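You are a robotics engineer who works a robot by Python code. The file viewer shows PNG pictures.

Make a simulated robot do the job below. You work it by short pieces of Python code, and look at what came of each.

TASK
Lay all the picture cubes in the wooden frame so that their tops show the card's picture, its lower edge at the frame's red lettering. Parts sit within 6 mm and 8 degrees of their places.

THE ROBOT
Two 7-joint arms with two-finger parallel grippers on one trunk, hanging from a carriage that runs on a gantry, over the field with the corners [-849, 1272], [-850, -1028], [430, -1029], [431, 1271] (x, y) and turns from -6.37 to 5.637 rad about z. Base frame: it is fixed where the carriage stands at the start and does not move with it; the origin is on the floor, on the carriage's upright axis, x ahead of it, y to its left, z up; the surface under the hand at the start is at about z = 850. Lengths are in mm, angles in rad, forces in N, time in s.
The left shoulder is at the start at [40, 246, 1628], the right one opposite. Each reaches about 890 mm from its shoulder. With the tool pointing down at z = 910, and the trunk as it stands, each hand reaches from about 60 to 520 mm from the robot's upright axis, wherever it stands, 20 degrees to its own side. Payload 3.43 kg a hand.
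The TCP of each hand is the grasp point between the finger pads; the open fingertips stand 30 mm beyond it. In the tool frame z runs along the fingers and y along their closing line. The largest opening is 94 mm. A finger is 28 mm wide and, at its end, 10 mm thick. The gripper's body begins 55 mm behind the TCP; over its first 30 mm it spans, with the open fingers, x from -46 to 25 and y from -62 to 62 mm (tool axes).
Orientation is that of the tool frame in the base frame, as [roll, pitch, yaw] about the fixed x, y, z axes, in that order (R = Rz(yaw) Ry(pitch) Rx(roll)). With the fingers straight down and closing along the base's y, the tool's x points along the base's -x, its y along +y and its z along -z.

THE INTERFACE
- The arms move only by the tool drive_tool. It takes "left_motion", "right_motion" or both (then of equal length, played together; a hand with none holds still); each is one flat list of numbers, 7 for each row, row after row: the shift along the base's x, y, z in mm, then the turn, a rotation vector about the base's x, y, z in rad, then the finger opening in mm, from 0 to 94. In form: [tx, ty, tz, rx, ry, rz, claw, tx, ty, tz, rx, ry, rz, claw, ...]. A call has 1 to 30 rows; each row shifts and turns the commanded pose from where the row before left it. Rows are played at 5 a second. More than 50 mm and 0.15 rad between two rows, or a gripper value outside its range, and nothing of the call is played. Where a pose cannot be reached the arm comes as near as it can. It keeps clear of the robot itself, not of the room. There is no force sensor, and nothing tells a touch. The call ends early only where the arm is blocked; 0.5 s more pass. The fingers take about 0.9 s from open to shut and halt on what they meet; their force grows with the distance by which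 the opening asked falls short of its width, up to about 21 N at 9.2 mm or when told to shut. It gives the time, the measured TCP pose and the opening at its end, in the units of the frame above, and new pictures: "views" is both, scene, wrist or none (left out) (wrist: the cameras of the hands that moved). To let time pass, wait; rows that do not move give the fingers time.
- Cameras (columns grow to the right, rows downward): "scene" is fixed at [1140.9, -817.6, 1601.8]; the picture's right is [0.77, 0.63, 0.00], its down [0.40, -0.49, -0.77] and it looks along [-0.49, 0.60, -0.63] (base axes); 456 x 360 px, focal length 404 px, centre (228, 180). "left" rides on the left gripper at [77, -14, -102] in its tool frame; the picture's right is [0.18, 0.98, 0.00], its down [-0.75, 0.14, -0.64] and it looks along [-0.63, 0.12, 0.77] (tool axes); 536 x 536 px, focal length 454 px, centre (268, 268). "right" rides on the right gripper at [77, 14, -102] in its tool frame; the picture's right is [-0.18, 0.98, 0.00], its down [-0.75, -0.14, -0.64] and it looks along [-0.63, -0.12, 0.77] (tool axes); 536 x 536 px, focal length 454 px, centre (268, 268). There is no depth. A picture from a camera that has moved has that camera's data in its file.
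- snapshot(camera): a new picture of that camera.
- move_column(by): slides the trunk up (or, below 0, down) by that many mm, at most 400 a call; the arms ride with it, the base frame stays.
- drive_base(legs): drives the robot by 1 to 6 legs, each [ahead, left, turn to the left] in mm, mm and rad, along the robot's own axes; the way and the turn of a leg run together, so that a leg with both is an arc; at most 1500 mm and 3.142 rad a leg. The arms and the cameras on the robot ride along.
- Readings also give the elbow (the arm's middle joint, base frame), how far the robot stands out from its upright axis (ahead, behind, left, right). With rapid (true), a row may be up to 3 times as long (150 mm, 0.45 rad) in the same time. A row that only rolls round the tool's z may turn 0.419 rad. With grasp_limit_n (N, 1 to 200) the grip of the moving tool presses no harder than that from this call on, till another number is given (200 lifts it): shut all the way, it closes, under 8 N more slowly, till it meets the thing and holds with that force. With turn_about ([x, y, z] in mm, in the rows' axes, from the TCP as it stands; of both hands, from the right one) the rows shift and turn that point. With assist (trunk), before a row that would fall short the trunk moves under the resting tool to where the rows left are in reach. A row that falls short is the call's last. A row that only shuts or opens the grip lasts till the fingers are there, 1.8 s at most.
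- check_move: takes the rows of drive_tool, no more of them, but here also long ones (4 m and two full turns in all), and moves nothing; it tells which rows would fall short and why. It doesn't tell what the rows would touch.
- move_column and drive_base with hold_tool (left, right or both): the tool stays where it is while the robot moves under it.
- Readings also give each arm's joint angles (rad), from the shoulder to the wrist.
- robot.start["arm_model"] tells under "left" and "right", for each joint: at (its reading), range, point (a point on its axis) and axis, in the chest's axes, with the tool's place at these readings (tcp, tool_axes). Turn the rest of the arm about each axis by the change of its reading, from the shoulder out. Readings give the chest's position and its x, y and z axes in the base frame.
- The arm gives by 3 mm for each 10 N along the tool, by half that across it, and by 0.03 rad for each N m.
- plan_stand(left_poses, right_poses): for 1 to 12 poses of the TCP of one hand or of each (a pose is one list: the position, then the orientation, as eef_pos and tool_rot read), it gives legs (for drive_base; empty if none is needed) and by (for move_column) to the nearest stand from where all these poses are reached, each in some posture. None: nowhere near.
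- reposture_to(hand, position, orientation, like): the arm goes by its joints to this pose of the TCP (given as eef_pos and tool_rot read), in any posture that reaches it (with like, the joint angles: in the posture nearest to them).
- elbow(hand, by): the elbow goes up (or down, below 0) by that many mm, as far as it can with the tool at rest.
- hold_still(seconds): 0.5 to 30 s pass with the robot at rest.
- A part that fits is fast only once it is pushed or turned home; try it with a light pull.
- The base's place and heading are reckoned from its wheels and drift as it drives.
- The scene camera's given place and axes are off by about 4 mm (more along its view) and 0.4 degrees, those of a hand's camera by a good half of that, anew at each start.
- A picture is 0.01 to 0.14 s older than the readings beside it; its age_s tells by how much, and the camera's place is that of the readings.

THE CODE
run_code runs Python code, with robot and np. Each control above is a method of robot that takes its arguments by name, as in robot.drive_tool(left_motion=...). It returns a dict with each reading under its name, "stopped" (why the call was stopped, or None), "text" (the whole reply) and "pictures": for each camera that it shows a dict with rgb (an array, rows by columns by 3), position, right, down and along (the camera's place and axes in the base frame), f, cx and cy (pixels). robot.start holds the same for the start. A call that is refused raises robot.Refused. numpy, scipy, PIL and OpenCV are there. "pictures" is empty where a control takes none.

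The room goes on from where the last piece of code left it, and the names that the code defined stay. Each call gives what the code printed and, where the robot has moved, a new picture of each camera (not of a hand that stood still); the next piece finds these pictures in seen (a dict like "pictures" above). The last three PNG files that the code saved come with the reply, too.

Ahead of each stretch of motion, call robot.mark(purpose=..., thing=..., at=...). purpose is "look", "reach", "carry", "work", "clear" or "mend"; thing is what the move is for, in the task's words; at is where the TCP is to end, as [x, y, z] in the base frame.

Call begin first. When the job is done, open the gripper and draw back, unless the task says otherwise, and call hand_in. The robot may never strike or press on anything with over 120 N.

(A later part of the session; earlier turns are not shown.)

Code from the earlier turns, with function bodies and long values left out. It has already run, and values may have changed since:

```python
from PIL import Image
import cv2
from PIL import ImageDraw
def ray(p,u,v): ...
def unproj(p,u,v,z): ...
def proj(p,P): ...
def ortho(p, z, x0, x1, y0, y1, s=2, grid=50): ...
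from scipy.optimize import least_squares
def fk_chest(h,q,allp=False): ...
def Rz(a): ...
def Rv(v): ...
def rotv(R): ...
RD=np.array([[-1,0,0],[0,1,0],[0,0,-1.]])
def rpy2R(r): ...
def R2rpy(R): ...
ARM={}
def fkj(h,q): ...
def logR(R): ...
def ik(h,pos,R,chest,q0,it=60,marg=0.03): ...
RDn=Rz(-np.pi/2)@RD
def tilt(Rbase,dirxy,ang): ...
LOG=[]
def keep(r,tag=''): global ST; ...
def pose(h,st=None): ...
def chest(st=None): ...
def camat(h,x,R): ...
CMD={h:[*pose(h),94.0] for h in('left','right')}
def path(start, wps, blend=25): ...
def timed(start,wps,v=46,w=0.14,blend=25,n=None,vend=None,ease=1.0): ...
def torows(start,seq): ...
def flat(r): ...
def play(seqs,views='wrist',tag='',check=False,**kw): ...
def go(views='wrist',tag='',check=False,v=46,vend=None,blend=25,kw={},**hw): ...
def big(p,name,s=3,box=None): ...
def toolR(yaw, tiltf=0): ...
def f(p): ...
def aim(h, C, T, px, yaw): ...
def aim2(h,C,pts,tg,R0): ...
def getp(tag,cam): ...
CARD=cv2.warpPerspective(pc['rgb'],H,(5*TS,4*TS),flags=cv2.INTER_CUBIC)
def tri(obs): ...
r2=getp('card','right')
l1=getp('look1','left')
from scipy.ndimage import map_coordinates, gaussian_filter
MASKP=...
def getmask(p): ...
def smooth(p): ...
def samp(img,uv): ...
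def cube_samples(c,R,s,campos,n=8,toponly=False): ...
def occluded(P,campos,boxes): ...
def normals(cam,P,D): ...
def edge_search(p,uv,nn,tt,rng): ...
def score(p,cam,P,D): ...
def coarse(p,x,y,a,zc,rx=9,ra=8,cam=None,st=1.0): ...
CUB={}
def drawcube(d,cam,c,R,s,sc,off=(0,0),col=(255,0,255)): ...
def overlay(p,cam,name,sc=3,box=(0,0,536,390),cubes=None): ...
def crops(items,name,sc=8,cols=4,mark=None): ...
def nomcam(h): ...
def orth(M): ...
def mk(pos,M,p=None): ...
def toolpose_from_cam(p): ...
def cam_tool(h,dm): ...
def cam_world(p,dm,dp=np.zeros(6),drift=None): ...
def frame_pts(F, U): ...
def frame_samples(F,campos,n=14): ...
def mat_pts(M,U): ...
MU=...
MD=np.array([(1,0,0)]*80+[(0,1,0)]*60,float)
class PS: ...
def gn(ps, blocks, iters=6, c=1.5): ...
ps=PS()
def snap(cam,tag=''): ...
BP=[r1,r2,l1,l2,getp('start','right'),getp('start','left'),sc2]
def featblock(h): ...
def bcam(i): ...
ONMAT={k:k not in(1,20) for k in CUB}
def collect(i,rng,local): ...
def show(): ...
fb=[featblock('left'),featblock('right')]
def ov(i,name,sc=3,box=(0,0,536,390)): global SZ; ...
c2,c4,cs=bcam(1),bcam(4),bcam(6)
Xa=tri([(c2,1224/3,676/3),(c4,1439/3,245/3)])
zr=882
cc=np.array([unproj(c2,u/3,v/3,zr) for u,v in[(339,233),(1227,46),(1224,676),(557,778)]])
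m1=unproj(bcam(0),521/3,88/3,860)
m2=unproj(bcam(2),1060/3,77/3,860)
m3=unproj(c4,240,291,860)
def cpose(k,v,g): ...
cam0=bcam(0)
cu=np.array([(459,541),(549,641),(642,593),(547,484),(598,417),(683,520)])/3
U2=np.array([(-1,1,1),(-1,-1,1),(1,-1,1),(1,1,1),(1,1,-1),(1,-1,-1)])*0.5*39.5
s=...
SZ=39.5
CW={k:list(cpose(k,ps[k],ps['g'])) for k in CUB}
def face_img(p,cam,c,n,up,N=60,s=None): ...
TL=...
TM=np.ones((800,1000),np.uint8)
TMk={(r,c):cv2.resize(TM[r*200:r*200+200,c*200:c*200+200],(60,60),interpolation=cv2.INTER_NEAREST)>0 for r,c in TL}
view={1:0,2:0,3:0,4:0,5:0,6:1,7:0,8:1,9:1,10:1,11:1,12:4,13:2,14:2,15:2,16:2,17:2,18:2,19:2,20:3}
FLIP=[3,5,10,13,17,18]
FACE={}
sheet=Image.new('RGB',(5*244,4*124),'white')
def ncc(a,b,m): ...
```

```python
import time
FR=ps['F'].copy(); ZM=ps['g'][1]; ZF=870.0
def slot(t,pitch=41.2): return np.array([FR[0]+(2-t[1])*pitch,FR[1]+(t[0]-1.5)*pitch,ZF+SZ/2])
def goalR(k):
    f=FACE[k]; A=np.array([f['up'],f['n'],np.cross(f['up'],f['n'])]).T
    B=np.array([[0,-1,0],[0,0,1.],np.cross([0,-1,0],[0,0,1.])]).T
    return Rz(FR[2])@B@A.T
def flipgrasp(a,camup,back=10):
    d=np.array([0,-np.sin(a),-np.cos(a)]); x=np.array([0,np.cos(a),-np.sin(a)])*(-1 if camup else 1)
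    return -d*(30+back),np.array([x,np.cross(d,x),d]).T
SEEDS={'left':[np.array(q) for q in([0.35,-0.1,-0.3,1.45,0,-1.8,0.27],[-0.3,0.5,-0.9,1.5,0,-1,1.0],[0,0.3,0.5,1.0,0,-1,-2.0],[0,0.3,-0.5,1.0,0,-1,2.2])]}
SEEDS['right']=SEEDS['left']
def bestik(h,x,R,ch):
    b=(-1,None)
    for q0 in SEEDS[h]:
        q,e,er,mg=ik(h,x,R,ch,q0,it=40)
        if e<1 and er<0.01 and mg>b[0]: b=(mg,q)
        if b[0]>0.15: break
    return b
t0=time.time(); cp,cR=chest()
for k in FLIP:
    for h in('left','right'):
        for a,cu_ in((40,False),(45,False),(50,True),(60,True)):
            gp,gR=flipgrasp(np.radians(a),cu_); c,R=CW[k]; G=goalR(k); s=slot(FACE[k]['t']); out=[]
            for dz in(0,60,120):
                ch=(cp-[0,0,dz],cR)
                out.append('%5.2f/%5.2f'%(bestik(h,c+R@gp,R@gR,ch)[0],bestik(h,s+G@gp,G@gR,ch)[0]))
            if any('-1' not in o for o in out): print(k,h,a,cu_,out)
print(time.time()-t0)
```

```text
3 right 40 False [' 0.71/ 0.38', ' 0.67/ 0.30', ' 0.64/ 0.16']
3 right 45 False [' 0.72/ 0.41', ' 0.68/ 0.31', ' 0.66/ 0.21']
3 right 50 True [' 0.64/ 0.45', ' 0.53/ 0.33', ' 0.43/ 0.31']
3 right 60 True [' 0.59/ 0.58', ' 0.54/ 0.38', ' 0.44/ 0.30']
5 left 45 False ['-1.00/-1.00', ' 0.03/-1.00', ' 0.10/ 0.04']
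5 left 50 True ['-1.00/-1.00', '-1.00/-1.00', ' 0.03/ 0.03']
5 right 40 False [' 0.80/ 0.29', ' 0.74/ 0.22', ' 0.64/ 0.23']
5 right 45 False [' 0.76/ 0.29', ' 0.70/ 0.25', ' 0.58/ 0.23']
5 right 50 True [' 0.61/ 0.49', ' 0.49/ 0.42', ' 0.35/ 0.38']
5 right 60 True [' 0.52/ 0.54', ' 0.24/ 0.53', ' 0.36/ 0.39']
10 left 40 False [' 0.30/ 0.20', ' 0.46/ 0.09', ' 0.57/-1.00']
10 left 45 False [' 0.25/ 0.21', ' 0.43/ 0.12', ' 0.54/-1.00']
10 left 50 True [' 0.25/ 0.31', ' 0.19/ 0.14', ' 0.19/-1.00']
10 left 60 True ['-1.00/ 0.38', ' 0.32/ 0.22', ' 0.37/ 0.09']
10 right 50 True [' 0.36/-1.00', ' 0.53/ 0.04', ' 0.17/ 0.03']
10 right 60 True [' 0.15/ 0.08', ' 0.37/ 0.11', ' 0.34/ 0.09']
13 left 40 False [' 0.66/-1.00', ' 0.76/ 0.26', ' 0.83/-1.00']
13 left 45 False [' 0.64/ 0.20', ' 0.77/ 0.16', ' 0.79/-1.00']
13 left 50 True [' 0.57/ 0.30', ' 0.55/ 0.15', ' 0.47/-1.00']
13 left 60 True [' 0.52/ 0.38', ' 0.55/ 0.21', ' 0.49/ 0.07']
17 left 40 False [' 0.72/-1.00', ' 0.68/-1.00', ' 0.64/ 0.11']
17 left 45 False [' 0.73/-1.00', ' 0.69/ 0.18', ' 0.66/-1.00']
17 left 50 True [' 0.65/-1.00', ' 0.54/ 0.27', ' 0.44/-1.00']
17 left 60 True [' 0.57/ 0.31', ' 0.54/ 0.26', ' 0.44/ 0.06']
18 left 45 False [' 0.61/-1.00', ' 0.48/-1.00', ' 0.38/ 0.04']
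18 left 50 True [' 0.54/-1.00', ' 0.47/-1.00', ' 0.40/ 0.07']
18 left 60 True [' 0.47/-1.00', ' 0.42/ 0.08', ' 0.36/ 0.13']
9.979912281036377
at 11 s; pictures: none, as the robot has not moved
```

```python
from scipy.spatial import ConvexHull
def boxpts(x0,x1,y0,y1,z0,z1): return np.array([[x,y,z] for x in(x0,x1) for y in(y0,y1) for z in(z0,z1)],float)
def fingerboxes(w):
    g=w/2+1.6
    return [boxpts(-14.5,14.5,s*g,s*(g+11.5),-5,30.3) for s in(-1,1)]+[boxpts(-17.5,17.5,s*(g-0.3),s*(g+19),-60,8) for s in(-1,1)]
def fingermask(h,w):
    m=np.ones((536,536),np.uint8); cam=mk(*cam_tool(h,ps[h]))
    for b in fingerboxes(w):
        q=proj(cam,b); cv2.fillPoly(m,[np.int32(np.round(q[ConvexHull(q).vertices]-.5))],0)
    cv2.fillPoly(m,[np.int32(MASKP[h][2])],0); return m
im=np.hstack([np.where(fingermask(p['cam'],94)[...,None]>0,p['rgb'],np.uint8(p['rgb']*0.7+[70,0,0])) for p in(r2,l1)]); Image.fromarray(im).resize((1608,804)).save('a.png')
def vgrasp(k,j,depth): return np.array([0,0,SZ/2-depth+30]),Rz(j*np.pi/2)@RD
def yawof(R): return np.arctan2(-R[1,0],-R[0,0])
def rotpath(Ra,Rb,sgn=0):
    # function t->R; the turn about the upright goes the way sgn says (0: the short way), the lean blends straight
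    def split(R):
        z=R[:,2]; ax=np.cross([0,0,-1],z); s=np.linalg.norm(ax); v=ax/s*np.arctan2(s,-z[2]) if s>1e-9 else np.zeros(3)
        return v,yawof(Rv(-v)@R)
    va,ya=split(Ra); vb,yb=split(Rb); d=(yb-ya+np.pi)%(2*np.pi)-np.pi
    if sgn and np.sign(d)!=sgn: d+=sgn*2*np.pi
    return (lambda t: Rv(va+(vb-va)*t)@Rz(ya+d*t)@RD),d
def travel(A,B,w0,w1,upA,upB,zs,sgn=0,via=None,t0=0.0,t1=1.0):
    # A,B: (pos,R). Out along upA, across at height zs or above, in along -upB. Dense list of (pos,R,w).
    a=A[0]+upA; b=B[0]+upB; f,d=rotpath(A[1],B[1],sgn)
    c1=a+(b-a)*0.08; c2=a+(b-a)*0.92; c1[2]=max(a[2]+12,zs); c2[2]=max(b[2]+12,zs)
    ctrl=[a,c1]+([np.array(v,float) for v in via] if via else [])+[c2,b]
    from scipy.interpolate import BSpline
    n=len(ctrl); kk=min(3,n-1) if not via else 2; kn=np.r_[[0]*kk,np.linspace(0,1,n-kk+1),[1]*kk]
    Pp=BSpline(kn,np.array(ctrl),kk)(np.linspace(0,1,200)); s=np.r_[0,np.cumsum(np.linalg.norm(np.diff(Pp,axis=0),axis=1))]; s/=s[-1]
    W=[(a,A[1],w0,18)] if np.linalg.norm(upA)>1 else []
    for t in np.linspace(0,1,11)[1:-1]:
        tr=np.clip((t-t0)/(t1-t0),0,1)
        W.append((np.array([np.interp(t,s,Pp[:,i]) for i in range(3)]),f(tr),w0+(w1-w0)*min(1,t*1.6),1e3))
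    if np.linalg.norm(upB)>1: W.append((b,B[1],w1,18))
    W.append((B[0],B[1],w1)); return W
def chk(h,W,start=None):
    # coarse check of a list of waypoints, from the commanded pose
    seq=timed(CMD[h],W,v=46,w=0.14); N=len(seq); idx=np.unique(np.ceil(np.linspace(0,N-1,min(N,30))).astype(int))
    r=robot.check_move(**{h+'_motion':flat(torows(CMD[h],[seq[i] for i in idx]))}); return N,r['text']
UP=np.array([0,0,1.])
def job(k,g):
    c,R=CW[k]; G=goalR(k); s=slot(FACE[k]['t'])
    return (c+R@g[0],R@g[1]),(s+G@g[0],G@g[1])
for j in range(4):
    A,B=job(20,vgrasp(20,j,16))
    for sg in(-1,1):
        W=travel(CMD['left'],A,94,54,0*UP,50*UP,1000)+travel(A,B,30,30,45*UP,50*UP,1010,sg)
        print(j,np.degrees([yawof(A[1]),yawof(B[1])]).round(),sg,chk('left',W))
print(robot.check_move(left_motion=[0,0,1,0,0,0,94]))
```

```text
0 [ 57. -90.] -1 (42, "left hand would fall short: row 9, 10, 11, 12, 13, 14, 15, 16, 17, 18, 19, 20, 21, 22, 23, 24, 25, 26, 27, 28, 29, 30 (row 9: the arm would meet the robot's body; short by 35.0 mm and 0.279 rad; another posture of the arm reaches the last pose; with assist the robot looks for a place from which the rows are in reach)")
0 [ 57. -90.] 1 (50, "left hand would fall short: row 7, 8, 9, 10, 11, 12, 13, 14, 15, 16, 17, 18, 19, 20, 21, 22, 23, 24, 25, 26, 27, 28, 29, 30 (row 7: the arm would meet the robot's body; short by 23.0 mm and 0.175 rad; another posture of the arm reaches the last pose; with assist the robot looks for a place from which the rows are in reach)")
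1 [147.  -0.] -1 (36, "left hand would fall short: row 6, 7, 8, 9, 10, 11, 12, 13, 14, 15, 16, 17, 18, 19, 20, 21, 22, 23, 24, 25, 26, 27, 28, 29, 30 (row 6: the arm would meet the robot's body; short by 50.0 mm and 0.279 rad; the last pose is in reach with the trunk moved by -50.0 mm; with assist the robot looks for a place from which the rows are in reach)")
1 [147.  -0.] 1 (44, "left hand would fall short: row 5, 6, 7, 8, 9, 10, 11, 12, 13, 14, 15, 16, 17, 18, 19, 20, 21, 22, 23, 24, 25, 26, 27, 28, 29, 30 (row 5: the arm would meet the robot's body; short by 23.0 mm and 0.122 rad; the last pose is in reach with the trunk moved by -50.0 mm; with assist the robot looks for a place from which the rows are in reach)")
2 [-123.   90.] -1 (30, "left hand would fall short: row 5, 6, 7, 8, 9, 30 (row 5: the arm would meet the robot's body; short by 22.0 mm and 0.035 rad; another posture of the arm reaches the last pose; with assist the robot looks for a place from which the rows are in reach)")
2 [-123.   90.] 1 (38, "left hand would fall short: row 4, 5, 6, 7, 8, 9, 10, 11, 12, 13, 14, 15, 16, 17, 18, 19, 20, 21, 22, 23, 24, 25, 26, 27, 28, 29, 30 (row 4: the arm would meet the robot's body; short by 23.0 mm and 0.035 rad; another posture of the arm reaches the last pose; with assist the robot looks for a place from which the rows are in reach)")
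3 [-33. 180.] -1 (31, "left hand would fall short: row 5, 6, 7, 8, 9, 10, 11, 12, 13, 14, 15, 16, 17, 18, 19, 20, 21, 22, 23, 24, 25, 26, 27, 28, 29, 30 (row 5: the arm would meet the robot's body; short by 33.0 mm and 0.122 rad; another posture of the arm reaches the last pose; with assist the robot looks for a place from which the rows are in reach)")
3 [-33. 180.] 1 (39, "left hand would fall short: row 5, 6, 7, 8, 9, 10, 11, 12, 13, 14, 15, 16, 17, 18, 19, 20, 21, 22, 23, 24, 25, 26, 27, 28, 29, 30 (row 5: the arm would meet the robot's body; short by 73.0 mm and 0.262 rad; another posture of the arm reaches the last pose; with assist the robot looks for a place from which the rows are in reach)")
{'stopped': None, 'text': 'every row is in reach', 'every row is in reach': '', 'pictures': {}}
at 11 s; pictures: scene, a.png
```

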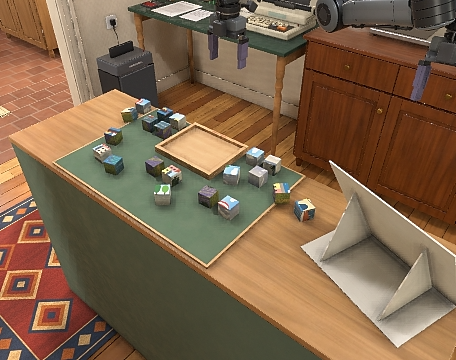

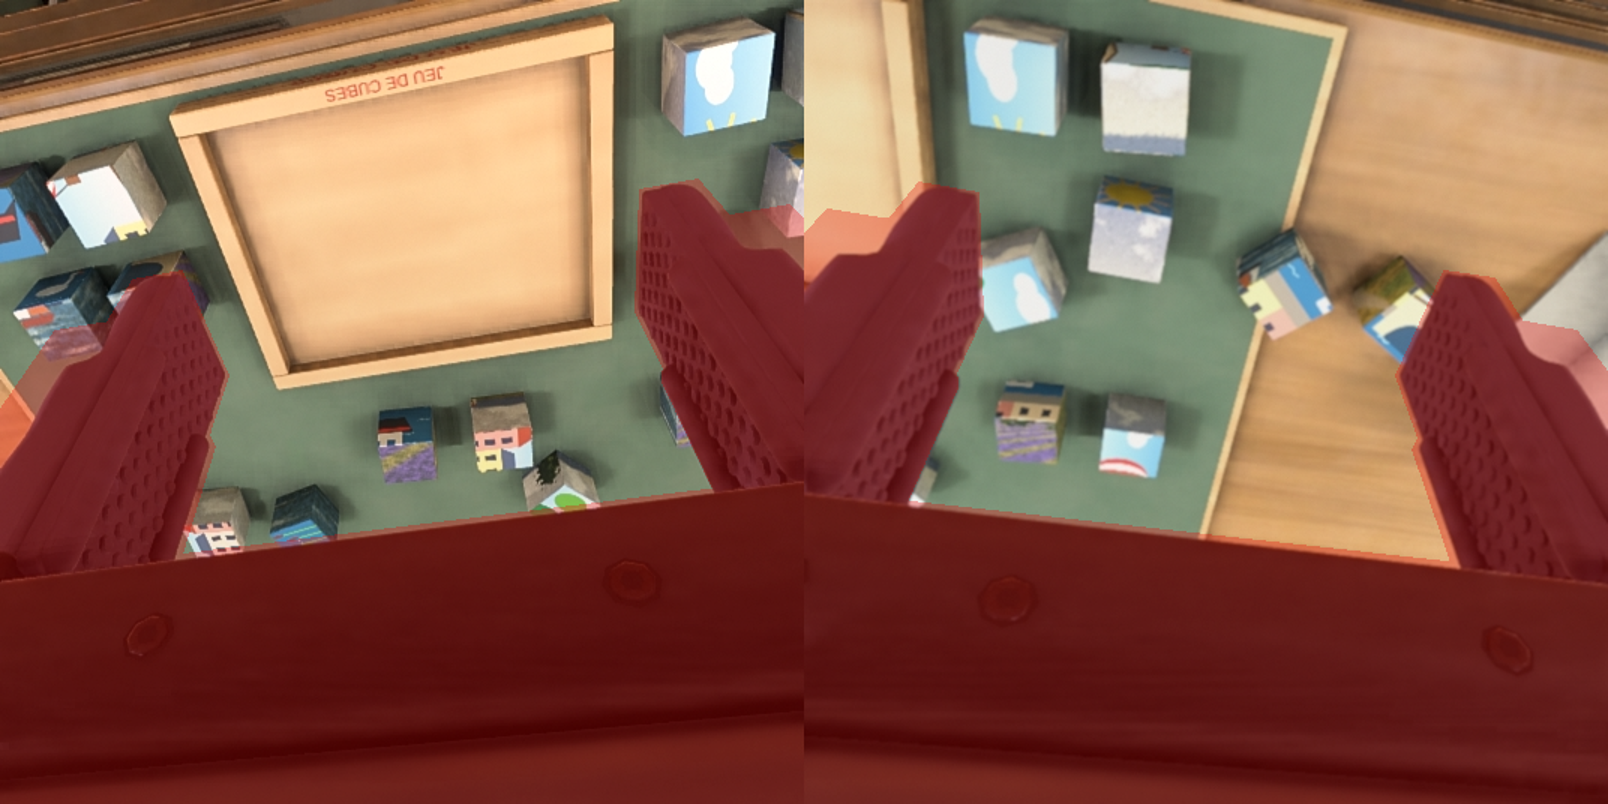

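```python
for t,s in LOG: print(t,s['left_elbow'],s['left_joint angles'],s['right_elbow'],s['right_joint angles'],s['chest position'],s['trunk travel left (down, up)'])
def short(t): return t.replace('would fall short','short').replace('; with assist the robot looks for a place from which the rows are in reach','')
for j in (2,3):
  A,B=job(20,vgrasp(20,j,16))
  for via in([[850,-10,1150]],[[780,-40,1150]],[[900,40,1050]]):
    W=travel(CMD['left'],A,94,54,0*UP,50*UP,1000,via=via,t0=0.3)
    N,t=chk('left',W); print(j,via,N,short(t))
```

```text
start [185.4, 202.5, 1322.6] [0.356, -0.101, -0.302, 1.449, 0.052, -1.819, 0.267] [99.5, -252.9, 1294.2] [0.086, 0.016, 0.113, 1.667, 0.03, -1.754, -0.141] [-0.0, 0.3, 1628.1] [-781.0, 0.0]
drive [609.9, -0.0, 1322.2] [0.356, -0.101, -0.302, 1.449, 0.052, -1.819, 0.267] [154.9, 89.8, 1293.8] [0.086, 0.016, 0.113, 1.667, 0.028, -1.754, -0.141] [409.9, 188.2, 1629.0] [-781.0, 0.0]
look1 [645.1, 389.1, 1390.6] [-0.899, -0.044, 0.042, 2.372, -0.044, -1.477, -0.009] [189.9, 390.1, 1385.3] [-0.86, -0.079, 0.124, 2.356, -0.485, -1.482, 0.333] [410.0, 188.1, 1629.4] [-781.0, 0.0]
card [682.5, 185.4, 1290.8] [-0.15, -0.002, 1.173, 2.028, 1.059, -1.981, -2.375] [119.1, 225.4, 1302.3] [-0.272, 0.213, -0.972, 2.096, -0.511, -1.799, 1.475] [410.0, 188.2, 1629.4] [-781.0, 0.0]
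2 [[850, -10, 1150]] 11 left hand short: row 5, 6, 7, 8, 9, 10, 11 (row 5: the arm would meet the robot's body; short by 7.0 mm and 0.017 rad; another posture of the arm reaches the last pose)
2 [[780, -40, 1150]] 12 left hand short: row 7, 8, 9, 10, 11, 12 (row 7: the arm would meet the robot's body; short by 42.0 mm and 0.07 rad; another posture of the arm reaches the last pose)
2 [[900, 40, 1050]] 11 left hand short: row 4, 5, 6, 7, 8, 9, 10, 11 (row 4: the arm would meet the robot's body; short by 10.0 mm and 0.017 rad; another posture of the arm reaches the last pose)
3 [[850, -10, 1150]] 14 left hand short: row 6, 7, 8, 9, 10, 11, 12, 13, 14 (row 6: the arm would meet the robot's body; short by 19.0 mm and 0.087 rad; another posture of the arm reaches the last pose)
3 [[780, -40, 1150]] 14 left hand short: row 8, 9, 10, 11, 12, 13, 14 (row 8: the arm would meet the robot's body; short by 31.0 mm and 0.14 rad; another posture of the arm reaches the last pose)
3 [[900, 40, 1050]] 14 every row is in reach
at 11 s; pictures: scene
```

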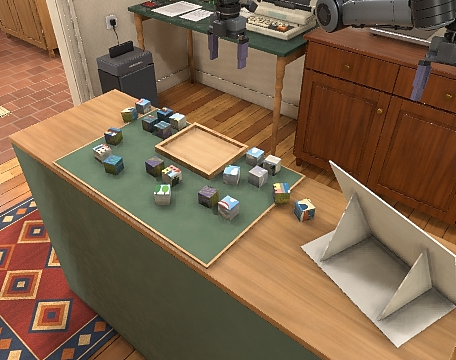

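```python
def simarm(h,q,seq,ch,W=np.ones(7),kn=0.0,qr=None):
    cp,cR=ch; m=ARM[h]; q=np.array(q,float); Q=[]
    for s in seq:
        p=cR.T@(s[0]-cp); Rc=cR.T@s[1]
        for it in range(6):
            x,Rx,J,_=fkj(h,q); e=np.r_[(p-x)/300,logR(Rc@Rx.T)]
            Jw=J*W; Ji=(Jw.T@np.linalg.inv(Jw@Jw.T+1e-5*np.eye(6)))*W[:,None]
            dq=Ji@e
            if kn and it<3: dq+=(np.eye(7)-Ji@J)@(kn*(qr-q))
            q=np.clip(q+dq,m['lo'],m['hi'])
        Q.append(q.copy())
    return np.array(Q)
for h in('left','right'):
    for a,b in((1,2),(2,3)):
        sa,sb=LOG[a][1],LOG[b][1]
        seq=timed([*pose(h,sa),94],[(*pose(h,sb),94)],v=10,w=0.03)
        print(h,simarm(h,sa[h+'_joint angles'],seq,chest(sb))[-1].round(2),np.round(sb[h+'_joint angles'],2))
for j,via in((2,[850,-10,1150]),(2,[780,-40,1150]),(2,[900,40,1050]),(3,[850,-10,1150]),(3,[780,-40,1150]),(3,[900,40,1050])):
    A,B=job(20,vgrasp(20,j,16)); W=travel(CMD['left'],A,94,54,0*UP,50*UP,1000,via=[via],t0=0.3)
    Q=simarm('left',ST['left_joint angles'],timed(CMD['left'],W),chest()); print(j,via,Q[:,1].round(2),[int(fkj('left',q)[3][3][1]) for q in Q])
```

```text
left [-0.9  -0.01 -0.    2.37  0.09 -1.47 -0.09] [-0.9  -0.04  0.04  2.37 -0.04 -1.48 -0.01]
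left [-0.1  -0.02  1.22  2.03  0.96 -1.96 -2.34] [-0.15 -0.    1.17  2.03  1.06 -1.98 -2.38]
right [-0.88  0.06 -0.06  2.36  0.04 -1.47  0.04] [-0.86 -0.08  0.12  2.36 -0.48 -1.48  0.33]
right [-0.27  0.21 -0.97  2.1  -0.51 -1.8   1.47] [-0.27  0.21 -0.97  2.1  -0.51 -1.8   1.48]
2 [850, -10, 1150] [-0.05 -0.14 -0.24 -0.32 -0.37 -0.4  -0.4  -0.4  -0.4  -0.36 -0.33] [257, 224, 188, 163, 145, 136, 137, 138, 139, 153, 163]
2 [780, -40, 1150] [-0.05 -0.13 -0.23 -0.3  -0.32 -0.33 -0.39 -0.4  -0.4  -0.36 -0.33 -0.3 ] [257, 227, 194, 168, 156, 149, 134, 132, 136, 149, 161, 170]
2 [900, 40, 1050] [-0.06 -0.16 -0.24 -0.3  -0.34 -0.38 -0.4  -0.4  -0.4  -0.36 -0.32] [254, 221, 194, 177, 163, 148, 142, 142, 142, 155, 168]
3 [850, -10, 1150] [-0.05 -0.14 -0.25 -0.29 -0.31 -0.34 -0.4  -0.4  -0.4  -0.4  -0.4  -0.4  -0.38 -0.34] [257, 224, 188, 171, 162, 153, 136, 138, 140, 140, 141, 141, 149, 161]
3 [780, -40, 1150] [-0.05 -0.14 -0.24 -0.29 -0.29 -0.29 -0.31 -0.39 -0.4  -0.4  -0.4  -0.4  -0.37 -0.34] [257, 225, 190, 170, 166, 165, 156, 132, 134, 136, 138, 139, 149, 161]
3 [900, 40, 1050] [-0.06 -0.16 -0.24 -0.28 -0.29 -0.3  -0.31 -0.33 -0.33 -0.33 -0.32 -0.3  -0.24 -0.21] [254, 219, 193, 183, 178, 174, 170, 166, 162, 161, 164, 172, 190, 202]
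at 11 s; pictures: none, as the robot has not moved
```

```python
def simq(h,q,P,ch):
    # P: list of (pos,R); returns joints, worst margin
    cp,cR=ch; m=ARM[h]; q=np.array(q,float); worst=9; sg=1 if h=='left' else -1
    for s in P:
        p=cR.T@(s[0]-cp); Rc=cR.T@s[1]
        for it in range(3):
            x,Rx,J,pts=fkj(h,q); e=np.r_[(p-x)/300,logR(Rc@Rx.T)]
            if np.abs(e).max()<0.004 : break
            q=q+J.T@np.linalg.solve(J@J.T+1e-4*np.eye(6),e)
        mg=np.minimum(q-m['lo'],m['hi']-q); mg[3]=min(mg[3],q[3]-0.45)
        worst=min(worst,mg.min(),(sg*pts[3][1]-165)/250)
        if np.abs(e).max()>0.05 and it==2 or worst<-0.15: return q,-1
    return q,worst
def dense(A,B,upA,upB,zs,sgn):
    f,d=rotpath(A[1],B[1],sgn); a=A[0]+upA; b=B[0]+upB
    L=np.linalg.norm(b-a); ang=sum(np.linalg.norm(logR(f((i+1)/4)@f(i/4).T)) for i in range(4)); n=int(max(L/46,ang/0.14))+1
    m=max(n//2,2); P=[(a,A[1])]+[(a+(b-a)*t+UP*15*np.sin(np.pi*t),f(t)) for t in np.linspace(0,1,m+1)[1:]]+[(B[0],B[1])]
    return P,n,d
def options(k,ax):
    if k==18: return [('f',a,True) for a in(75,80)]
    if k in FLIP: return [('f',40,False),('f',45,False),('f',50,True),('f',60,True)]
    G=goalR(k); return [('v',j) for j in range(4) if ax is None or abs((G@Rz(j*np.pi/2)@RD)['xy'.index(ax),1])>0.9]
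def grasp_of(k,o,depth=16): return vgrasp(k,o[1],depth) if o[0]=='v' else flipgrasp(np.radians(o[1]),o[2])
def swivel(h,q,ch,amt):
    q=np.array(q,float); x0,R0,J,pts=fkj(h,q); sg=1 if h=='left' else -1; prev=None
    for i in range(int(abs(amt)/0.05)):
        x,R,J,pts=fkj(h,q); n=np.linalg.svd(J)[2][-1]
        if prev is None: n*=np.sign(fkj(h,q+n*.01)[3][3][2]-pts[3][2])*np.sign(amt)
        else: n*=np.sign(n@prev)
        prev=n; q=q+0.05*n+np.linalg.pinv(J)@np.r_[(x0-x)/300,logR(R0@R.T)]
    return q
def search(h,seq,q0,start,ch,beam=8,verbose=True):
    states=[(0,np.array(q0),start,[])]
    for k,ax in seq:
        new=[]
        for cost,q,cur,hist in states:
            for o in options(k,ax):
                A,B=job(k,grasp_of(k,o))
                for s1 in(-1,1):
                    P,n1,d1=dense(cur,A,50*UP if hist else 0*UP,50*UP,1000,s1)
                    if abs(d1)>4.2: continue
                    q1,m1=simq(h,q,P,ch)
                    if m1<-0.1: continue
                    for s2 in(-1,1):
                        P,n2,d2=dense(A,B,50*UP,50*UP,1000,s2)
                        if abs(d2)>4.0: continue
                        q2,m2=simq(h,q1,P,ch)
                        if m2<-0.1: continue
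                        mm=min(m1,m2); new.append((cost+n1+n2+150*max(0,0.2-mm),q2,B,hist+[(k,o,round(np.degrees(d1)),round(np.degrees(d2)),round(np.degrees(yawof(B[1]))),n1,n2,round(m1,2),round(m2,2))]))
        if not new: print(h,'stuck at',k); break
        new.sort(key=lambda s:s[0]); states=new[:beam]
    if verbose:
        for x in states[0][3]: print('   ',x)
    return states[0]
seqL=[(20,None),(10,None),(13,None),(17,None),(14,'x'),(15,None),(16,'y'),(12,'x'),(18,None),(19,None)]
seqR=[(5,None),(3,None),(2,'y'),(6,'x'),(7,'y'),(1,'y'),(8,'x'),(4,None),(9,None),(11,None)]
t0=time.time()
for dz in(0,60):
    ch=(cp-[0,0,dz],cR)
    for h,sq,sw in(('left',seqL,0.8),('right',seqR,0)):
        q=swivel(h,ST[h+'_joint angles'],ch,sw); x,R=pose(h); print(h,dz,sw,q.round(2),fkj(h,q)[3][3].round())
        s=search(h,sq,q,(x-[0,0,dz],R),ch,beam=6); print('cost',s[0],time.time()-t0)
```

```text
left 0 0.8 [-0.45  0.22  0.89  1.95  1.65 -2.18 -2.54] [ -83.  344. -302.]
left stuck at 20
cost 0 0.025644302368164062
right 0 0 [-0.27  0.21 -0.97  2.1  -0.51 -1.8   1.48] [ -33. -293. -329.]
right stuck at 5
cost 0 0.06357932090759277
left 60 0.8 [-0.45  0.22  0.89  1.95  1.65 -2.18 -2.54] [ -83.  344. -302.]
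left stuck at 20
cost 0 0.08290863037109375
right 60 0 [-0.27  0.21 -0.97  2.1  -0.51 -1.8   1.48] [ -33. -293. -329.]
right stuck at 5
cost 0 0.12735843658447266
at 11 s; pictures: none, as the robot has not moved
```

```python
ch=chest()
A,B=job(5,flipgrasp(np.radians(40),False))
P,n,d=dense(pose('right'),A,0*UP,50*UP,1000,0); print(d,n)
Q=simarm('right',ST['right_joint angles'],P,ch); print(Q.round(2),[int(fkj('right',q)[3][3][1]) for q in Q])
print(chk('right',travel(CMD['right'],A,94,54,0*UP,50*UP,1000)))
print(chk('right',travel(CMD['right'],A,94,54,0*UP,50*UP,1000)+travel(A,B,30,30,50*UP,50*UP,1000)))
for sw in(0.3,0.6,0.9,1.2):
    q=swivel('right',ST['right_joint angles'],ch,sw); Q=simarm('right',q,P,ch); print(sw,q.round(2),fkj('right',q)[3][3].round(),Q[-1].round(2),[int(fkj('right',q)[3][3][1]) for q in Q])
```

```text
0.06513185579467873 7
[[-0.27  0.21 -0.97  2.1  -0.51 -1.8   1.47]
 [ 0.18  0.55 -1.4   2.08 -0.57 -1.51  1.96]
 [ 0.95  0.33 -2.45  1.93 -0.23 -1.33  2.58]
 [ 1.07  0.01 -2.57  1.76  0.06 -1.37  2.89]
 [ 0.93  0.03 -2.57  1.51  0.14 -1.27  2.8 ]] [-292, -395, -336, -234, -239]
(9, 'every row is in reach')
(25, 'every row is in reach')
0.3 [-0.33  0.16 -0.88  2.08 -0.71 -1.82  1.57] [ -50. -275. -327.] [ 0.94  0.01 -2.57  1.52  0.06 -1.27  2.89] [-275, -387, -317, -226, -230]
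0.6 [-0.39  0.07 -0.78  2.07 -0.95 -1.85  1.67] [ -68. -249. -323.] [ 0.94  0.   -2.57  1.52  0.06 -1.27  2.89] [-249, -374, -297, -226, -230]
0.9 [-0.46 -0.04 -0.66  2.04 -1.22 -1.9   1.79] [ -87. -213. -314.] [ 0.58  0.33 -2.57  1.29  0.8  -1.04  1.78] [-213, -348, -373, -329, -338]
1.2 [-0.51 -0.14 -0.57  2.02 -1.41 -1.95  1.85] [ -99. -183. -304.] [ 0.94  0.01 -2.57  1.52  0.06 -1.27  2.89] [-183, -345, -314, -226, -230]
at 11 s; pictures: scene
```

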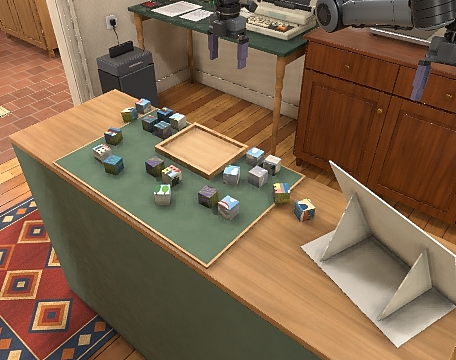

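```python
def simq(h,q,P,ch):
    cp,cR=ch; m=ARM[h]; q=np.array(q,float); worst=9; sg=1 if h=='left' else -1
    for s in P:
        p=cR.T@(s[0]-cp); Rc=cR.T@s[1]
        for it in range(8):
            x,Rx,J,pts=fkj(h,q); e=np.r_[(p-x)/300,logR(Rc@Rx.T)]
            if np.abs(e).max()<0.006 : break
            dq=J.T@np.linalg.solve(J@J.T+1e-4*np.eye(6),e); q=q+dq*min(1,0.2/np.abs(dq).max())
        else: return q,-1
        mg=np.minimum(q-m['lo'],m['hi']-q); mg[3]=min(mg[3],q[3]-0.4)
        worst=min(worst,mg.min(),(sg*pts[3][1]-160)/250)
        if worst<-0.15: return q,-1
    return q,worst
for h,W in(('right',[([330,0,1010],RDn,60)]),('left',[([880,30,1030],toolR(-1.0),60)]),('left',[([860,0,1030],toolR(-0.6),60)]),('left',[([860,0,1030],toolR(-1.57),60)]),('left',[([930,-30,1200],toolR(-1.2),60),([800,-60,1150],toolR(-0.6),60),([808,-90,1000],toolR(-0.6),60)])):
    Q=simarm(h,ST[h+'_joint angles'],timed(CMD[h],W,v=15,w=.05),ch); print(h,Q[-1].round(2),[int(fkj(h,q)[3][3][1]) for q in Q[::2]],chk(h,W))
t0=time.time()
for dz in(0,40):
    chz=(cp-[0,0,dz],cR)
    for h,sq,W in(('left',seqL,[([860,0,1030],toolR(-0.6),60)]),('right',seqR,[([330,0,1010],RDn,60)])):
        q=simarm(h,ST[h+'_joint angles'],timed(CMD[h],W,v=15,w=.05),chz)[-1]
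        s=search(h,sq,q,(np.array(W[-1][0],float),W[-1][1]),chz,beam=6); print(h,dz,'cost',s[0],time.time()-t0)
```

```text
right [-0.18  0.41 -0.84  1.78 -0.52 -1.32  1.4 ] [-297, -310, -322, -333, -343, -352, -358] (5, 'every row is in reach')
left [ 0.21 -0.34  1.29  1.71  1.17 -1.25 -1.87] [268, 254, 241, 229, 218, 208, 196, 182, 169, 163] (8, "left hand would fall short: row 7, 8 (row 7: the arm would meet the robot's body; short by 32.0 mm and 0.122 rad; another posture of the arm reaches the last pose; with assist the robot looks for a place from which the rows are in reach)")
left [ 0.24 -0.37  1.25  1.71  1.2  -1.2  -1.45] [269, 257, 247, 237, 229, 222, 215, 207, 197, 184, 170, 159, 151] (10, "left hand would fall short: row 8, 9, 10 (row 8: the arm would meet the robot's body; short by 26.0 mm and 0.14 rad; another posture of the arm reaches the last pose; with assist the robot looks for a place from which the rows are in reach)")
left [ 0.08 -0.36  1.06  1.72  1.11 -1.3  -2.16] [267, 250, 234, 219, 205, 192, 177, 162, 153] (7, "left hand would fall short: row 6, 7 (row 6: the arm would meet the robot's body; short by 38.0 mm and 0.052 rad; another posture of the arm reaches the last pose; with assist the robot looks for a place from which the rows are in reach)")
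left [ 0.   -0.33  0.73  1.58  0.87 -1.25 -0.62] [272, 273, 279, 291, 305, 322, 335, 339, 336, 333, 331, 330, 327, 302, 263, 217, 177, 159] (14, "left hand would fall short: row 6, 7, 8, 9, 10 (row 6: the arm would meet the robot's body; short by 14.0 mm and 0.07 rad; another posture of the arm reaches the last pose; with assist the robot looks for a place from which the rows are in reach)")
left stuck at 20
left 0 cost 0 0.10695338249206543
right stuck at 5
right 0 cost 0 0.18480134010314941
left stuck at 18
    (20, ('v', 2), -88, -147, 90, 12, 19, np.float64(0.05), np.float64(0.03))
    (10, ('f', 50, True), -3, 3, 90, 7, 12, np.float64(0.2), np.float64(0.05))
    (13, ('f', 60, True), 4, -4, 90, 13, 12, np.float64(0.05), np.float64(0.05))
    (17, ('f', 60, True), -2, 2, 90, 12, 12, np.float64(0.05), np.float64(0.03))
    (14, ('v', 2), 89, -89, 90, 12, 12, np.float64(0.04), np.float64(0.44))
    (15, ('v', 2), 115, -115, 90, 15, 15, np.float64(0.45), np.float64(0.15))
    (16, ('v', 1), 2, 88, 180, 6, 11, np.float64(0.19), np.float64(0.46))
    (12, ('v', 1), -48, 138, -90, 7, 18, np.float64(0.19), np.float64(0.09))
left 40 cost 339.3104412994558 2.236262798309326
right stuck at 5
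right 40 cost 0 2.3310048580169678
at 11 s; pictures: scene
```

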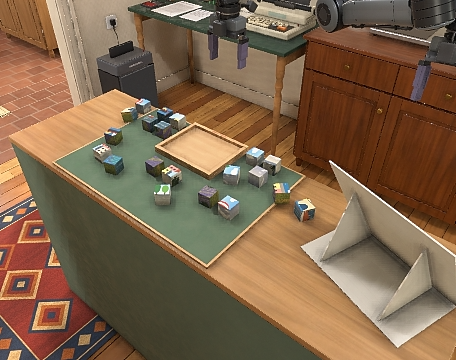

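```python
q=simarm('right',ST['right_joint angles'],timed(CMD['right'],[([330,0,1010],RDn,60)],v=15,w=.05),ch)[-1]
A,B=job(5,flipgrasp(np.radians(40),False))
P,n,d=dense((np.array([330,0,1010.]),RDn),A,0*UP,50*UP,1000,0); P2,n,d=dense(A,B,50*UP,50*UP,1000,0)
print(simarm('right',q,P+P2,ch).round(2)); print(simq('right',q,P,ch))
def family(h,x,R,ch,q0=None):
    # the arm's postures for one pose, along the elbow's swing
    out=[]; m=ARM[h]; cp,cR=ch; p=cR.T@(x-cp); Rc=cR.T@R
    for q0 in ([q0] if q0 is not None else SEEDS[h]):
        q,e,er,mg=ik(h,x,R,ch,q0,it=40)
        if e>1 or er>0.01: continue
        if any(np.abs(q-o).max()<0.25 for o in out): continue
        out.append(q); n0=np.linalg.svd(fkj(h,q)[2])[2][-1]
        for sg in(1,-1):
            qq=q.copy(); prev=n0*sg
            for i in range(40):
                n=np.linalg.svd(fkj(h,qq)[2])[2][-1]; n*=np.sign(n@prev); prev=n; qq=qq+0.12*n
                for _ in range(2):
                    xx,RR,J,pts=fkj(h,qq); qq=qq+np.linalg.pinv(J)@np.r_[(p-xx)/300,logR(Rc@RR.T)]
                if (qq<m['lo']).any() or (qq>m['hi']).any(): break
                if i%2: out.append(qq.copy())
    return out
def best_start(h,A,B,ch):
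    res=[]
    for q in family(h,*A,ch):
        for s2 in(-1,1):
            P,n2,d2=dense(A,B,50*UP,50*UP,1000,s2)
            if abs(d2)>4.0: continue
            q2,m=simq(h,q,[A]+P,ch); res.append((m,q,q2,d2))
    res.sort(key=lambda r:-r[0]); return res
for dz in(0,50):
  chz=(cp-[0,0,dz],cR)
  for h,k in(('right',5),('right',3),('left',10),('left',13),('left',17),('left',18)):
    for o in options(k,None):
        A,B=job(k,grasp_of(k,o)); res=best_start(h,A,B,chz)
        if res and res[0][0]>0: print(dz,h,k,o,round(res[0][0],2),res[0][1].round(2),res[0][2].round(2),round(res[0][3],2),'good',sum(r[0]>0.05 for r in res),'of',len(res))
```

```text
[[-0.18  0.41 -0.84  1.78 -0.52 -1.32  1.4 ]
 [ 0.14  0.66 -1.43  1.84  0.   -1.16  1.43]
 [ 0.44  0.64 -2.01  1.75  0.62 -1.05  1.32]
 [ 0.47  0.52 -2.28  1.5   1.03 -0.93  1.27]
 [ 0.39  0.45 -2.23  1.27  0.89 -0.85  1.43]
 [ 0.47  0.52 -2.29  1.5   1.03 -0.93  1.28]
 [ 0.47  0.61 -2.18  1.6   0.83 -0.82  1.55]
 [ 0.47  0.69 -2.07  1.67  0.62 -0.72  1.84]
 [ 0.45  0.74 -1.97  1.7   0.43 -0.6   2.14]
 [ 0.44  0.77 -1.88  1.7   0.26 -0.47  2.42]
 [ 0.43  0.77 -1.81  1.67  0.11 -0.33  2.7 ]
 [ 0.42  0.76 -1.74  1.61 -0.   -0.17  2.95]
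 [ 0.29  0.72 -1.5   1.52 -0.21 -0.02  3.  ]
 [ 0.11  0.62 -1.13  1.38 -0.52  0.09  3.  ]
 [ 0.12  0.49 -1.12  1.11 -0.54  0.19  3.  ]]
(array([ 0.28869547,  0.48418655, -2.04666149,  1.26908212,  0.89082707, -0.75429075,  1.29197616]), np.float64(0.455351445824161))
0 right 5 ('f', 40, False) 0.36 [-0.4   0.33 -0.81  1.34  0.55 -0.23  0.47] [-0.14  0.16 -0.19  0.96 -1.03 -0.28  2.37] -1.63 good 7 of 18
0 right 5 ('f', 45, False) 0.4 [-0.4   0.3  -0.81  1.26  0.6  -0.1   0.47] [-0.19  0.14 -0.19  1.08 -0.97 -0.4   2.4 ] -1.63 good 7 of 19
0 right 5 ('f', 50, True) 0.51 [-0.23  0.37 -1.2   1.12  0.86 -0.14 -2.39] [-0.12  0.34 -0.6   1.22 -0.76 -0.28 -0.42] -1.63 good 12 of 18
0 right 5 ('f', 60, True) 0.45 [-0.26  0.21 -1.08  0.85  0.94  0.19 -2.36] [-0.23  0.22 -0.44  1.33 -0.7  -0.62 -0.55] -1.63 good 10 of 22
0 right 3 ('f', 40, False) 0.28 [-0.55  0.27 -0.42  1.39  0.27 -0.12  0.3 ] [-0.29  0.04 -1.32  0.87  1.1  -0.14 -2.42] 3.08 good 9 of 38
0 right 3 ('f', 45, False) 0.33 [-0.54  0.27 -0.45  1.32  0.33  0.01  0.32] [-0.27  0.1  -1.34  1.01  1.05 -0.28 -2.46] 3.08 good 11 of 40
0 right 3 ('f', 50, True) 0.35 [ 0.05  0.52 -1.77  1.09  1.04 -0.4  -1.99] [-0.37  0.11 -1.12  1.15  0.91 -0.26  0.49] -3.2 good 9 of 36
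0 right 3 ('f', 60, True) 0.3 [-0.12  0.36 -1.48  0.79  1.11 -0.05 -2.03] [-0.5   0.04 -0.83  1.32  0.71 -0.37  0.24] -3.2 good 8 of 62
0 left 10 ('f', 40, False) 0.05 [ 0.14 -0.13 -1.13  0.69  0.6  -0.43  0.72] [ 0.18 -0.21 -0.1   0.58 -0.04 -1.65  0.28] 0.06 good 2 of 17
0 left 10 ('f', 45, False) 0.05 [ 0.28 -0.11 -1.63  0.59  0.62 -0.59  1.21] [ 0.11 -0.16 -0.09  0.71 -0.52 -1.63  0.71] 0.06 good 0 of 17
0 left 10 ('f', 50, True) 0.02 [ 0.36 -0.16 -2.02  0.48  0.57 -0.73 -1.53] [ 0.15 -0.1  -0.16  0.68 -0.97 -1.5  -1.98] 0.06 good 0 of 16
0 left 13 ('f', 45, False) 0.06 [-0.09  0.23 -0.81  1.08  0.54 -0.28  0.63] [ 0.24 -0.19 -0.1   0.57 -0.15 -1.6   0.38] -0.07 good 4 of 20
0 left 13 ('f', 50, True) 0.08 [ 0.19  0.34 -1.51  0.94  0.77 -0.49 -1.97] [ 0.28 -0.12 -0.17  0.52 -0.84 -1.46 -2.11] -0.07 good 6 of 18
0 left 13 ('f', 60, True) 0.14 [-0.    0.11 -1.    0.68  0.82  0.04 -2.29] [-0.04 -0.12 -0.23  1.05 -0.26 -1.55 -2.61] -0.07 good 7 of 21
0 left 17 ('f', 60, True) 0.13 [-0.26  0.32 -1.12  0.86  0.99  0.15 -2.22] [ 0.32 -0.12 -0.21  0.59 -0.57 -1.41 -2.34] 0.03 good 6 of 31
50 right 5 ('f', 40, False) 0.25 [-0.52  0.37 -0.72  1.58  0.54 -0.32  0.35] [-0.25  0.16 -0.12  1.25 -1.13 -0.4   2.52] -1.63 good 5 of 18
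50 right 5 ('f', 45, False) 0.28 [-0.53  0.34 -0.71  1.52  0.57 -0.18  0.34] [-0.29  0.13 -0.11  1.34 -1.08 -0.52  2.53] -1.63 good 5 of 19
50 right 5 ('f', 50, True) 0.41 [-0.17  0.52 -1.38  1.38  0.99 -0.32 -2.41] [-0.07  0.53 -0.82  1.48 -0.68 -0.27 -0.13] -1.63 good 10 of 17
50 right 5 ('f', 60, True) 0.41 [-0.32  0.37 -1.13  1.2   0.98  0.04 -2.48] [-0.27  0.29 -0.45  1.55 -0.8  -0.7  -0.38] -1.63 good 8 of 17
50 right 3 ('f', 40, False) 0.23 [-0.62  0.38 -0.48  1.62  0.35 -0.26  0.33] [-0.35  0.15 -1.3   1.2   1.14 -0.2  -2.62] 3.08 good 7 of 38
50 right 3 ('f', 45, False) 0.21 [-0.55  0.48 -0.67  1.55  0.52 -0.17  0.46] [-0.28  0.21 -1.42  1.28  1.16 -0.4  -2.6 ] 3.08 good 6 of 40
50 right 3 ('f', 50, True) 0.39 [-0.14  0.65 -1.42  1.41  0.97 -0.31 -2.29] [-0.55  0.11 -0.94  1.42  0.86 -0.23  0.23] -3.2 good 8 of 34
50 right 3 ('f', 60, True) 0.34 [-0.21  0.53 -1.35  1.19  1.08 -0.07 -2.27] [-0.59  0.07 -0.82  1.54  0.77 -0.44  0.09] -3.2 good 7 of 38
50 left 10 ('f', 40, False) 0.03 [ 0.91 -0.18 -2.47  1.08 -0.44 -0.96  2.83] [ 0.8  -0.13 -2.29  0.56 -1.21  0.67  2.36] 0.06 good 0 of 19
50 left 10 ('f', 45, False) 0.03 [ 0.87 -0.18 -2.5   1.06 -0.35 -1.05  2.78] [ 0.8   0.02 -2.02  0.79 -1.24  0.32  2.39] 0.06 good 0 of 20
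50 left 10 ('f', 50, True) 0.05 [ 0.16 -0.02 -1.42  0.87  0.83 -0.53 -2.33] [-0.13 -0.16 -0.24  1.23  0.01 -1.81 -2.86] 0.06 good 1 of 19
50 left 10 ('f', 60, True) 0.08 [ 0.33 -0.12 -2.06  0.58  0.9  -0.78 -1.76] [-0.23 -0.13 -0.19  1.38 -0.49 -1.7  -2.43] 0.06 good 2 of 15
50 left 13 ('f', 45, False) 0.0 [-0.14  0.34 -0.84  1.35  0.58 -0.44  0.59] [ 0.06 -0.2  -0.14  0.98 -0.06 -1.84  0.31] -0.07 good 0 of 20
50 left 13 ('f', 50, True) 0.04 [-0.14  0.32 -0.88  1.28  0.66 -0.33 -2.54] [-0.01 -0.18 -0.2   1.1  -0.02 -1.81 -2.85] -0.07 good 0 of 17
50 left 13 ('f', 60, True) 0.14 [-0.09  0.27 -1.    1.09  0.84 -0.13 -2.44] [-0.14 -0.12 -0.28  1.31 -0.01 -1.71 -2.82] -0.07 good 3 of 17
50 left 17 ('f', 45, False) 0.04 [-0.61  0.4  -0.57  1.55  0.48 -0.14  0.41] [ 0.42 -0.21 -0.06  0.49 -0.07 -1.7   0.3 ] 0.03 good 0 of 19
50 left 17 ('f', 50, True) 0.05 [-0.6   0.39 -0.59  1.48  0.54 -0.01 -2.72] [ 0.28 -0.2  -0.12  0.75 -0.05 -1.74 -2.85] 0.03 good 1 of 17
50 left 17 ('f', 60, True) 0.1 [-0.53  0.36 -0.69  1.29  0.7   0.23 -2.62] [ 0.11 -0.17 -0.2   1.04 -0.05 -1.69 -2.83] 0.03 good 3 of 18
at 11 s; pictures: none, as the robot has not moved
```

```python
t0=time.time()
def evalbase(bx,by,hd,dz,items):
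    chz=(np.array([bx,by,1629.-dz]),Rz(np.radians(hd))); out=[]
    for h,k,o in items:
        A,B=job(k,grasp_of(k,o)); res=best_start(h,A,B,chz); out.append('%d:%5.2f(%d)'%(k,res[0][0],sum(r[0]>0.1 for r in res)) if res else '%d: none  '%k)
    print(bx,by,hd,dz,' '.join(out))
it3=[('left',k,('f',45,False)) for k in(10,13,17)]
for bx in(410,330,250):
    for by in(188,100,20):
        for hd in(-90,-60,-120):
            evalbase(bx,by,hd,0,it3)
print(time.time()-t0)
```

```text
410 188 -90 0 10: 0.05(0) 13: 0.06(0) 17:-1.00(0)
410 188 -60 0 10: none   13:-1.00(0) 17:-1.00(0)
410 188 -120 0 10: 0.32(3) 13: 0.22(3) 17: 0.12(4)
410 100 -90 0 10: 0.10(1) 13: 0.08(0) 17: 0.06(0)
410 100 -60 0 10:-0.13(0) 13:-1.00(0) 17:-1.00(0)
410 100 -120 0 10: 0.30(3) 13: 0.03(0) 17: 0.03(0)
410 20 -90 0 10: 0.14(5) 13: 0.13(4) 17: 0.09(0)
410 20 -60 0 10: 0.07(0) 13: 0.03(0) 17:-1.00(0)
410 20 -120 0 10: 0.26(4) 13:-0.05(0) 17:-0.03(0)
330 188 -90 0 10: 0.12(5) 13: 0.12(6) 17:-1.00(0)
330 188 -60 0 10:-1.00(0) 13:-1.00(0) 17:-1.00(0)
330 188 -120 0 10: 0.26(7) 13: 0.40(6) 17: 0.08(0)
330 100 -90 0 10: 0.15(7) 13: 0.13(6) 17: 0.12(6)
330 100 -60 0 10: 0.10(0) 13:-0.04(0) 17:-1.00(0)
330 100 -120 0 10: 0.20(5) 13: 0.21(4) 17: 0.05(0)
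330 20 -90 0 10: 0.23(9) 13: 0.19(9) 17: 0.12(5)
330 20 -60 0 10: 0.12(6) 13: 0.11(5) 17:-0.05(0)
330 20 -120 0 10: 0.11(1) 13: 0.13(2) 17: 0.06(0)
250 188 -90 0 10: 0.11(3) 13: 0.11(4) 17:-1.00(0)
250 188 -60 0 10:-1.00(0) 13:-1.00(0) 17:-1.00(0)
250 188 -120 0 10: 0.42(7) 13: 0.42(8) 17: 0.06(0)
250 100 -90 0 10: 0.14(5) 13: 0.22(7) 17: 0.10(2)
250 100 -60 0 10: 0.11(4) 13: 0.11(1) 17:-1.00(0)
250 100 -120 0 10: 0.23(5) 13: 0.32(8) 17: 0.15(2)
250 20 -90 0 10: 0.23(8) 13: 0.26(10) 17: 0.13(4)
250 20 -60 0 10: 0.12(4) 13: 0.11(3) 17: 0.09(0)
250 20 -120 0 10: 0.24(3) 13: 0.30(5) 17: 0.08(0)
17.59809136390686
at 11 s; pictures: none, as the robot has not moved
```

```python
BS={}
def starts(h,k,o,chz):
    key=(h,k,o,tuple(np.round(chz[0])),round(chz[1][0,0],2))
    if key not in BS:
        A,B=job(k,grasp_of(k,o)); BS[key]=best_start(h,A,B,chz)
    return BS[key]
def search(h,seq,q0,start,chz,beam=8,first=True):
    states=[(0,np.array(q0),start,[])]
    for k,ax in seq:
        new=[]
        for cost,q,cur,hist in states:
            for o in options(k,ax):
                A,B=job(k,grasp_of(k,o)); pen=lambda m:100*max(0,0.2-m)
                for s1 in(-1,1):
                    P,n1,d1=dense(cur,A,50*UP if hist or not first else 0*UP,50*UP,1000,s1)
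                    if abs(d1)>4.2: continue
                    q1,m1=simq(h,q,P,chz)
                    if m1<0: continue
                    for s2 in(-1,1):
                        P,n2,d2=dense(A,B,50*UP,50*UP,1000,s2)
                        if abs(d2)>4.0: continue
                        q2,m2=simq(h,q1,P,chz)
                        if m2<0: continue
                        new.append((cost+n1+n2+pen(min(m1,m2)),q2,B,hist+[(k,o,'rows',round(np.degrees(d1)),round(np.degrees(d2)),round(np.degrees(yawof(B[1]))),n1,n2,round(float(m1),2),round(float(m2),2))]))
                rs=[r for r in starts(h,k,o,chz) if r[0]>0]
                rs.sort(key=lambda r:np.abs(r[1]-q).max()/0.17+pen(r[0])+abs(r[3])/.14)
                for m2,q1,q2,d2 in rs[:2]:
                    n1=int(max(np.abs(q1-q).max()/0.17,np.linalg.norm(A[0]-cur[0])/46)); n2=dense(A,B,50*UP,50*UP,1000,np.sign(d2))[1]
                    new.append((cost+n1+10+n2+pen(m2),q2,B,hist+[(k,o,'joints',q1.round(2).tolist(),round(np.degrees(d2)),round(np.degrees(yawof(B[1]))),n1,n2,round(float(m2),2))]))
        if not new: print(h,'stuck at',k); continue
        new.sort(key=lambda s:s[0]); states=new[:beam]
    for x in states[0][3]: print('   ',x)
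    return states[0]
def options(k,ax):
    if k==18: return [('f',a,True) for a in(70,75,80)]
    if k in FLIP: return [('f',40,False),('f',45,False),('f',50,True),('f',60,True)]
    G=goalR(k); return [('v',j) for j in range(4) if ax is None or abs((G@Rz(j*np.pi/2)@RD)['xy'.index(ax),1])>0.9]
t0=time.time()
for dz in(0,30):
    chz=(cp-[0,0,dz],cR)
    for h,sq in(('left',seqL),('right',seqR)):
        s=search(h,sq,ST[h+'_joint angles'],pose(h),chz,beam=6); print(h,dz,'cost',s[0],time.time()-t0)
```

```text
left stuck at 12
left stuck at 18
    (20, ('v', 2), 'joints', [-0.14, -0.09, 0.58, 1.26, -0.01, -1.09, -1.14], -147, 90, 8, 19, 0.24)
    (10, ('f', 50, True), 'rows', -3, 3, 90, 7, 12, 0.03, 0.05)
    (13, ('f', 60, True), 'joints', [-0.0, 0.11, -1.0, 0.68, 0.82, 0.04, -2.29], -4, 90, 10, 12, 0.14)
    (17, ('f', 60, True), 'rows', -2, 2, 90, 12, 12, 0.13, 0.12)
    (14, ('v', 2), 'joints', [0.06, -0.02, 0.03, 1.05, 0.06, -1.11, -1.66], -89, 90, 4, 12, 0.3)
    (15, ('v', 1), 'rows', 25, -115, 0, 4, 15, 0.36, 0.03)
    (16, ('v', 1), 'joints', [-0.25, 0.47, -0.76, 1.52, -0.26, -1.0, -2.02], 88, 180, 5, 11, 0.19)
    (19, ('v', 1), 'rows', -46, 46, 180, 7, 7, 0.26, 0.27)
left 0 cost 246.58430612844776 8.764477968215942
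right stuck at 11
    (5, ('f', 40, False), 'joints', [-0.32, 0.4, -0.97, 1.32, 0.63, -0.29, 0.59], -94, 180, 8, 16, 0.35)
    (3, ('f', 60, True), 'joints', [-0.51, -0.1, 0.22, 1.05, -0.32, 0.48, 2.85], 177, -90, 3, 23, 0.13)
    (2, ('v', 3), 'rows', 26, 64, 0, 7, 9, 0.29, 0.37)
    (6, ('v', 0), 'rows', 4, 86, 90, 2, 11, 0.76, 0.41)
    (7, ('v', 0), 'rows', -74, -16, 0, 10, 8, 0.48, 0.38)
    (1, ('v', 0), 'rows', 7, -187, 180, 9, 24, 0.45, 0.23)
    (8, ('v', 2), 'rows', -5, 95, -90, 6, 12, 0.3, 0.1)
    (4, ('v', 0), 'rows', 91, -181, 180, 12, 23, 0.2, 0.37)
    (9, ('v', 2), 'rows', 16, 74, -90, 8, 10, 0.09, 0.3)
right 0 cost 249.1068156408803 18.79935622215271
left stuck at 18
    (20, ('v', 2), 'joints', [-0.18, -0.12, 0.57, 1.4, -0.0, -1.18, -1.14], -147, 90, 8, 19, 0.21)
    (10, ('f', 50, True), 'joints', [0.15, -0.09, -1.35, 0.71, 0.8, -0.42, -2.32], 3, 90, 6, 12, 0.09)
    (13, ('f', 60, True), 'rows', 4, -4, 90, 13, 12, 0.1, 0.12)
    (17, ('f', 60, True), 'rows', -2, 2, 90, 12, 12, 0.12, 0.07)
    (14, ('v', 2), 'joints', [0.01, -0.01, 0.02, 1.2, 0.03, -1.21, -1.61], -89, 90, 4, 12, 0.33)
    (15, ('v', 1), 'rows', 25, -115, 0, 4, 15, 0.38, 0.11)
    (16, ('v', 1), 'rows', 92, 88, 180, 12, 11, 0.19, 0.28)
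    (12, ('v', 1), 'joints', [0.63, -0.02, -0.89, 0.46, -0.68, -0.78, -1.09], 138, -90, 5, 18, 0.06)
    (19, ('v', 2), 'rows', -46, 46, -90, 9, 7, 0.17, 0.47)
left 30 cost 290.6189010146677 30.17506718635559
    (5, ('f', 40, False), 'joints', [-0.42, 0.4, -0.85, 1.48, 0.59, -0.32, 0.46], -94, 180, 8, 16, 0.32)
    (3, ('f', 45, False), 'rows', 93, 177, 90, 16, 23, 0.32, 0.23)
    (2, ('v', 1), 'rows', 26, 64, 180, 7, 9, 0.23, 0.42)
    (6, ('v', 0), 'joints', [-0.52, 0.15, -0.38, 1.65, 0.15, -1.11, -1.38], 86, 90, 7, 11, 0.41)
    (7, ('v', 0), 'rows', -74, -16, 0, 10, 8, 0.38, 0.24)
    (1, ('v', 0), 'joints', [-0.1, 0.94, -0.96, 1.58, -0.49, -0.63, -0.2], 173, 180, 8, 22, 0.4)
    (8, ('v', 0), 'joints', [0.26, 0.08, -0.23, 0.91, -0.32, -1.13, -1.0], 95, 90, 8, 12, 0.17)
    (4, ('v', 1), 'rows', 1, -181, -90, 7, 23, 0.22, 0.3)
    (9, ('v', 3), 'rows', 16, 74, 0, 8, 10, 0.18, 0.21)
    (11, ('v', 0), 'rows', -2, -88, -90, 6, 11, 0.01, 0.07)
right 30 cost 293.74621802877704 41.670835733413696
at 11 s; pictures: none, as the robot has not moved
```

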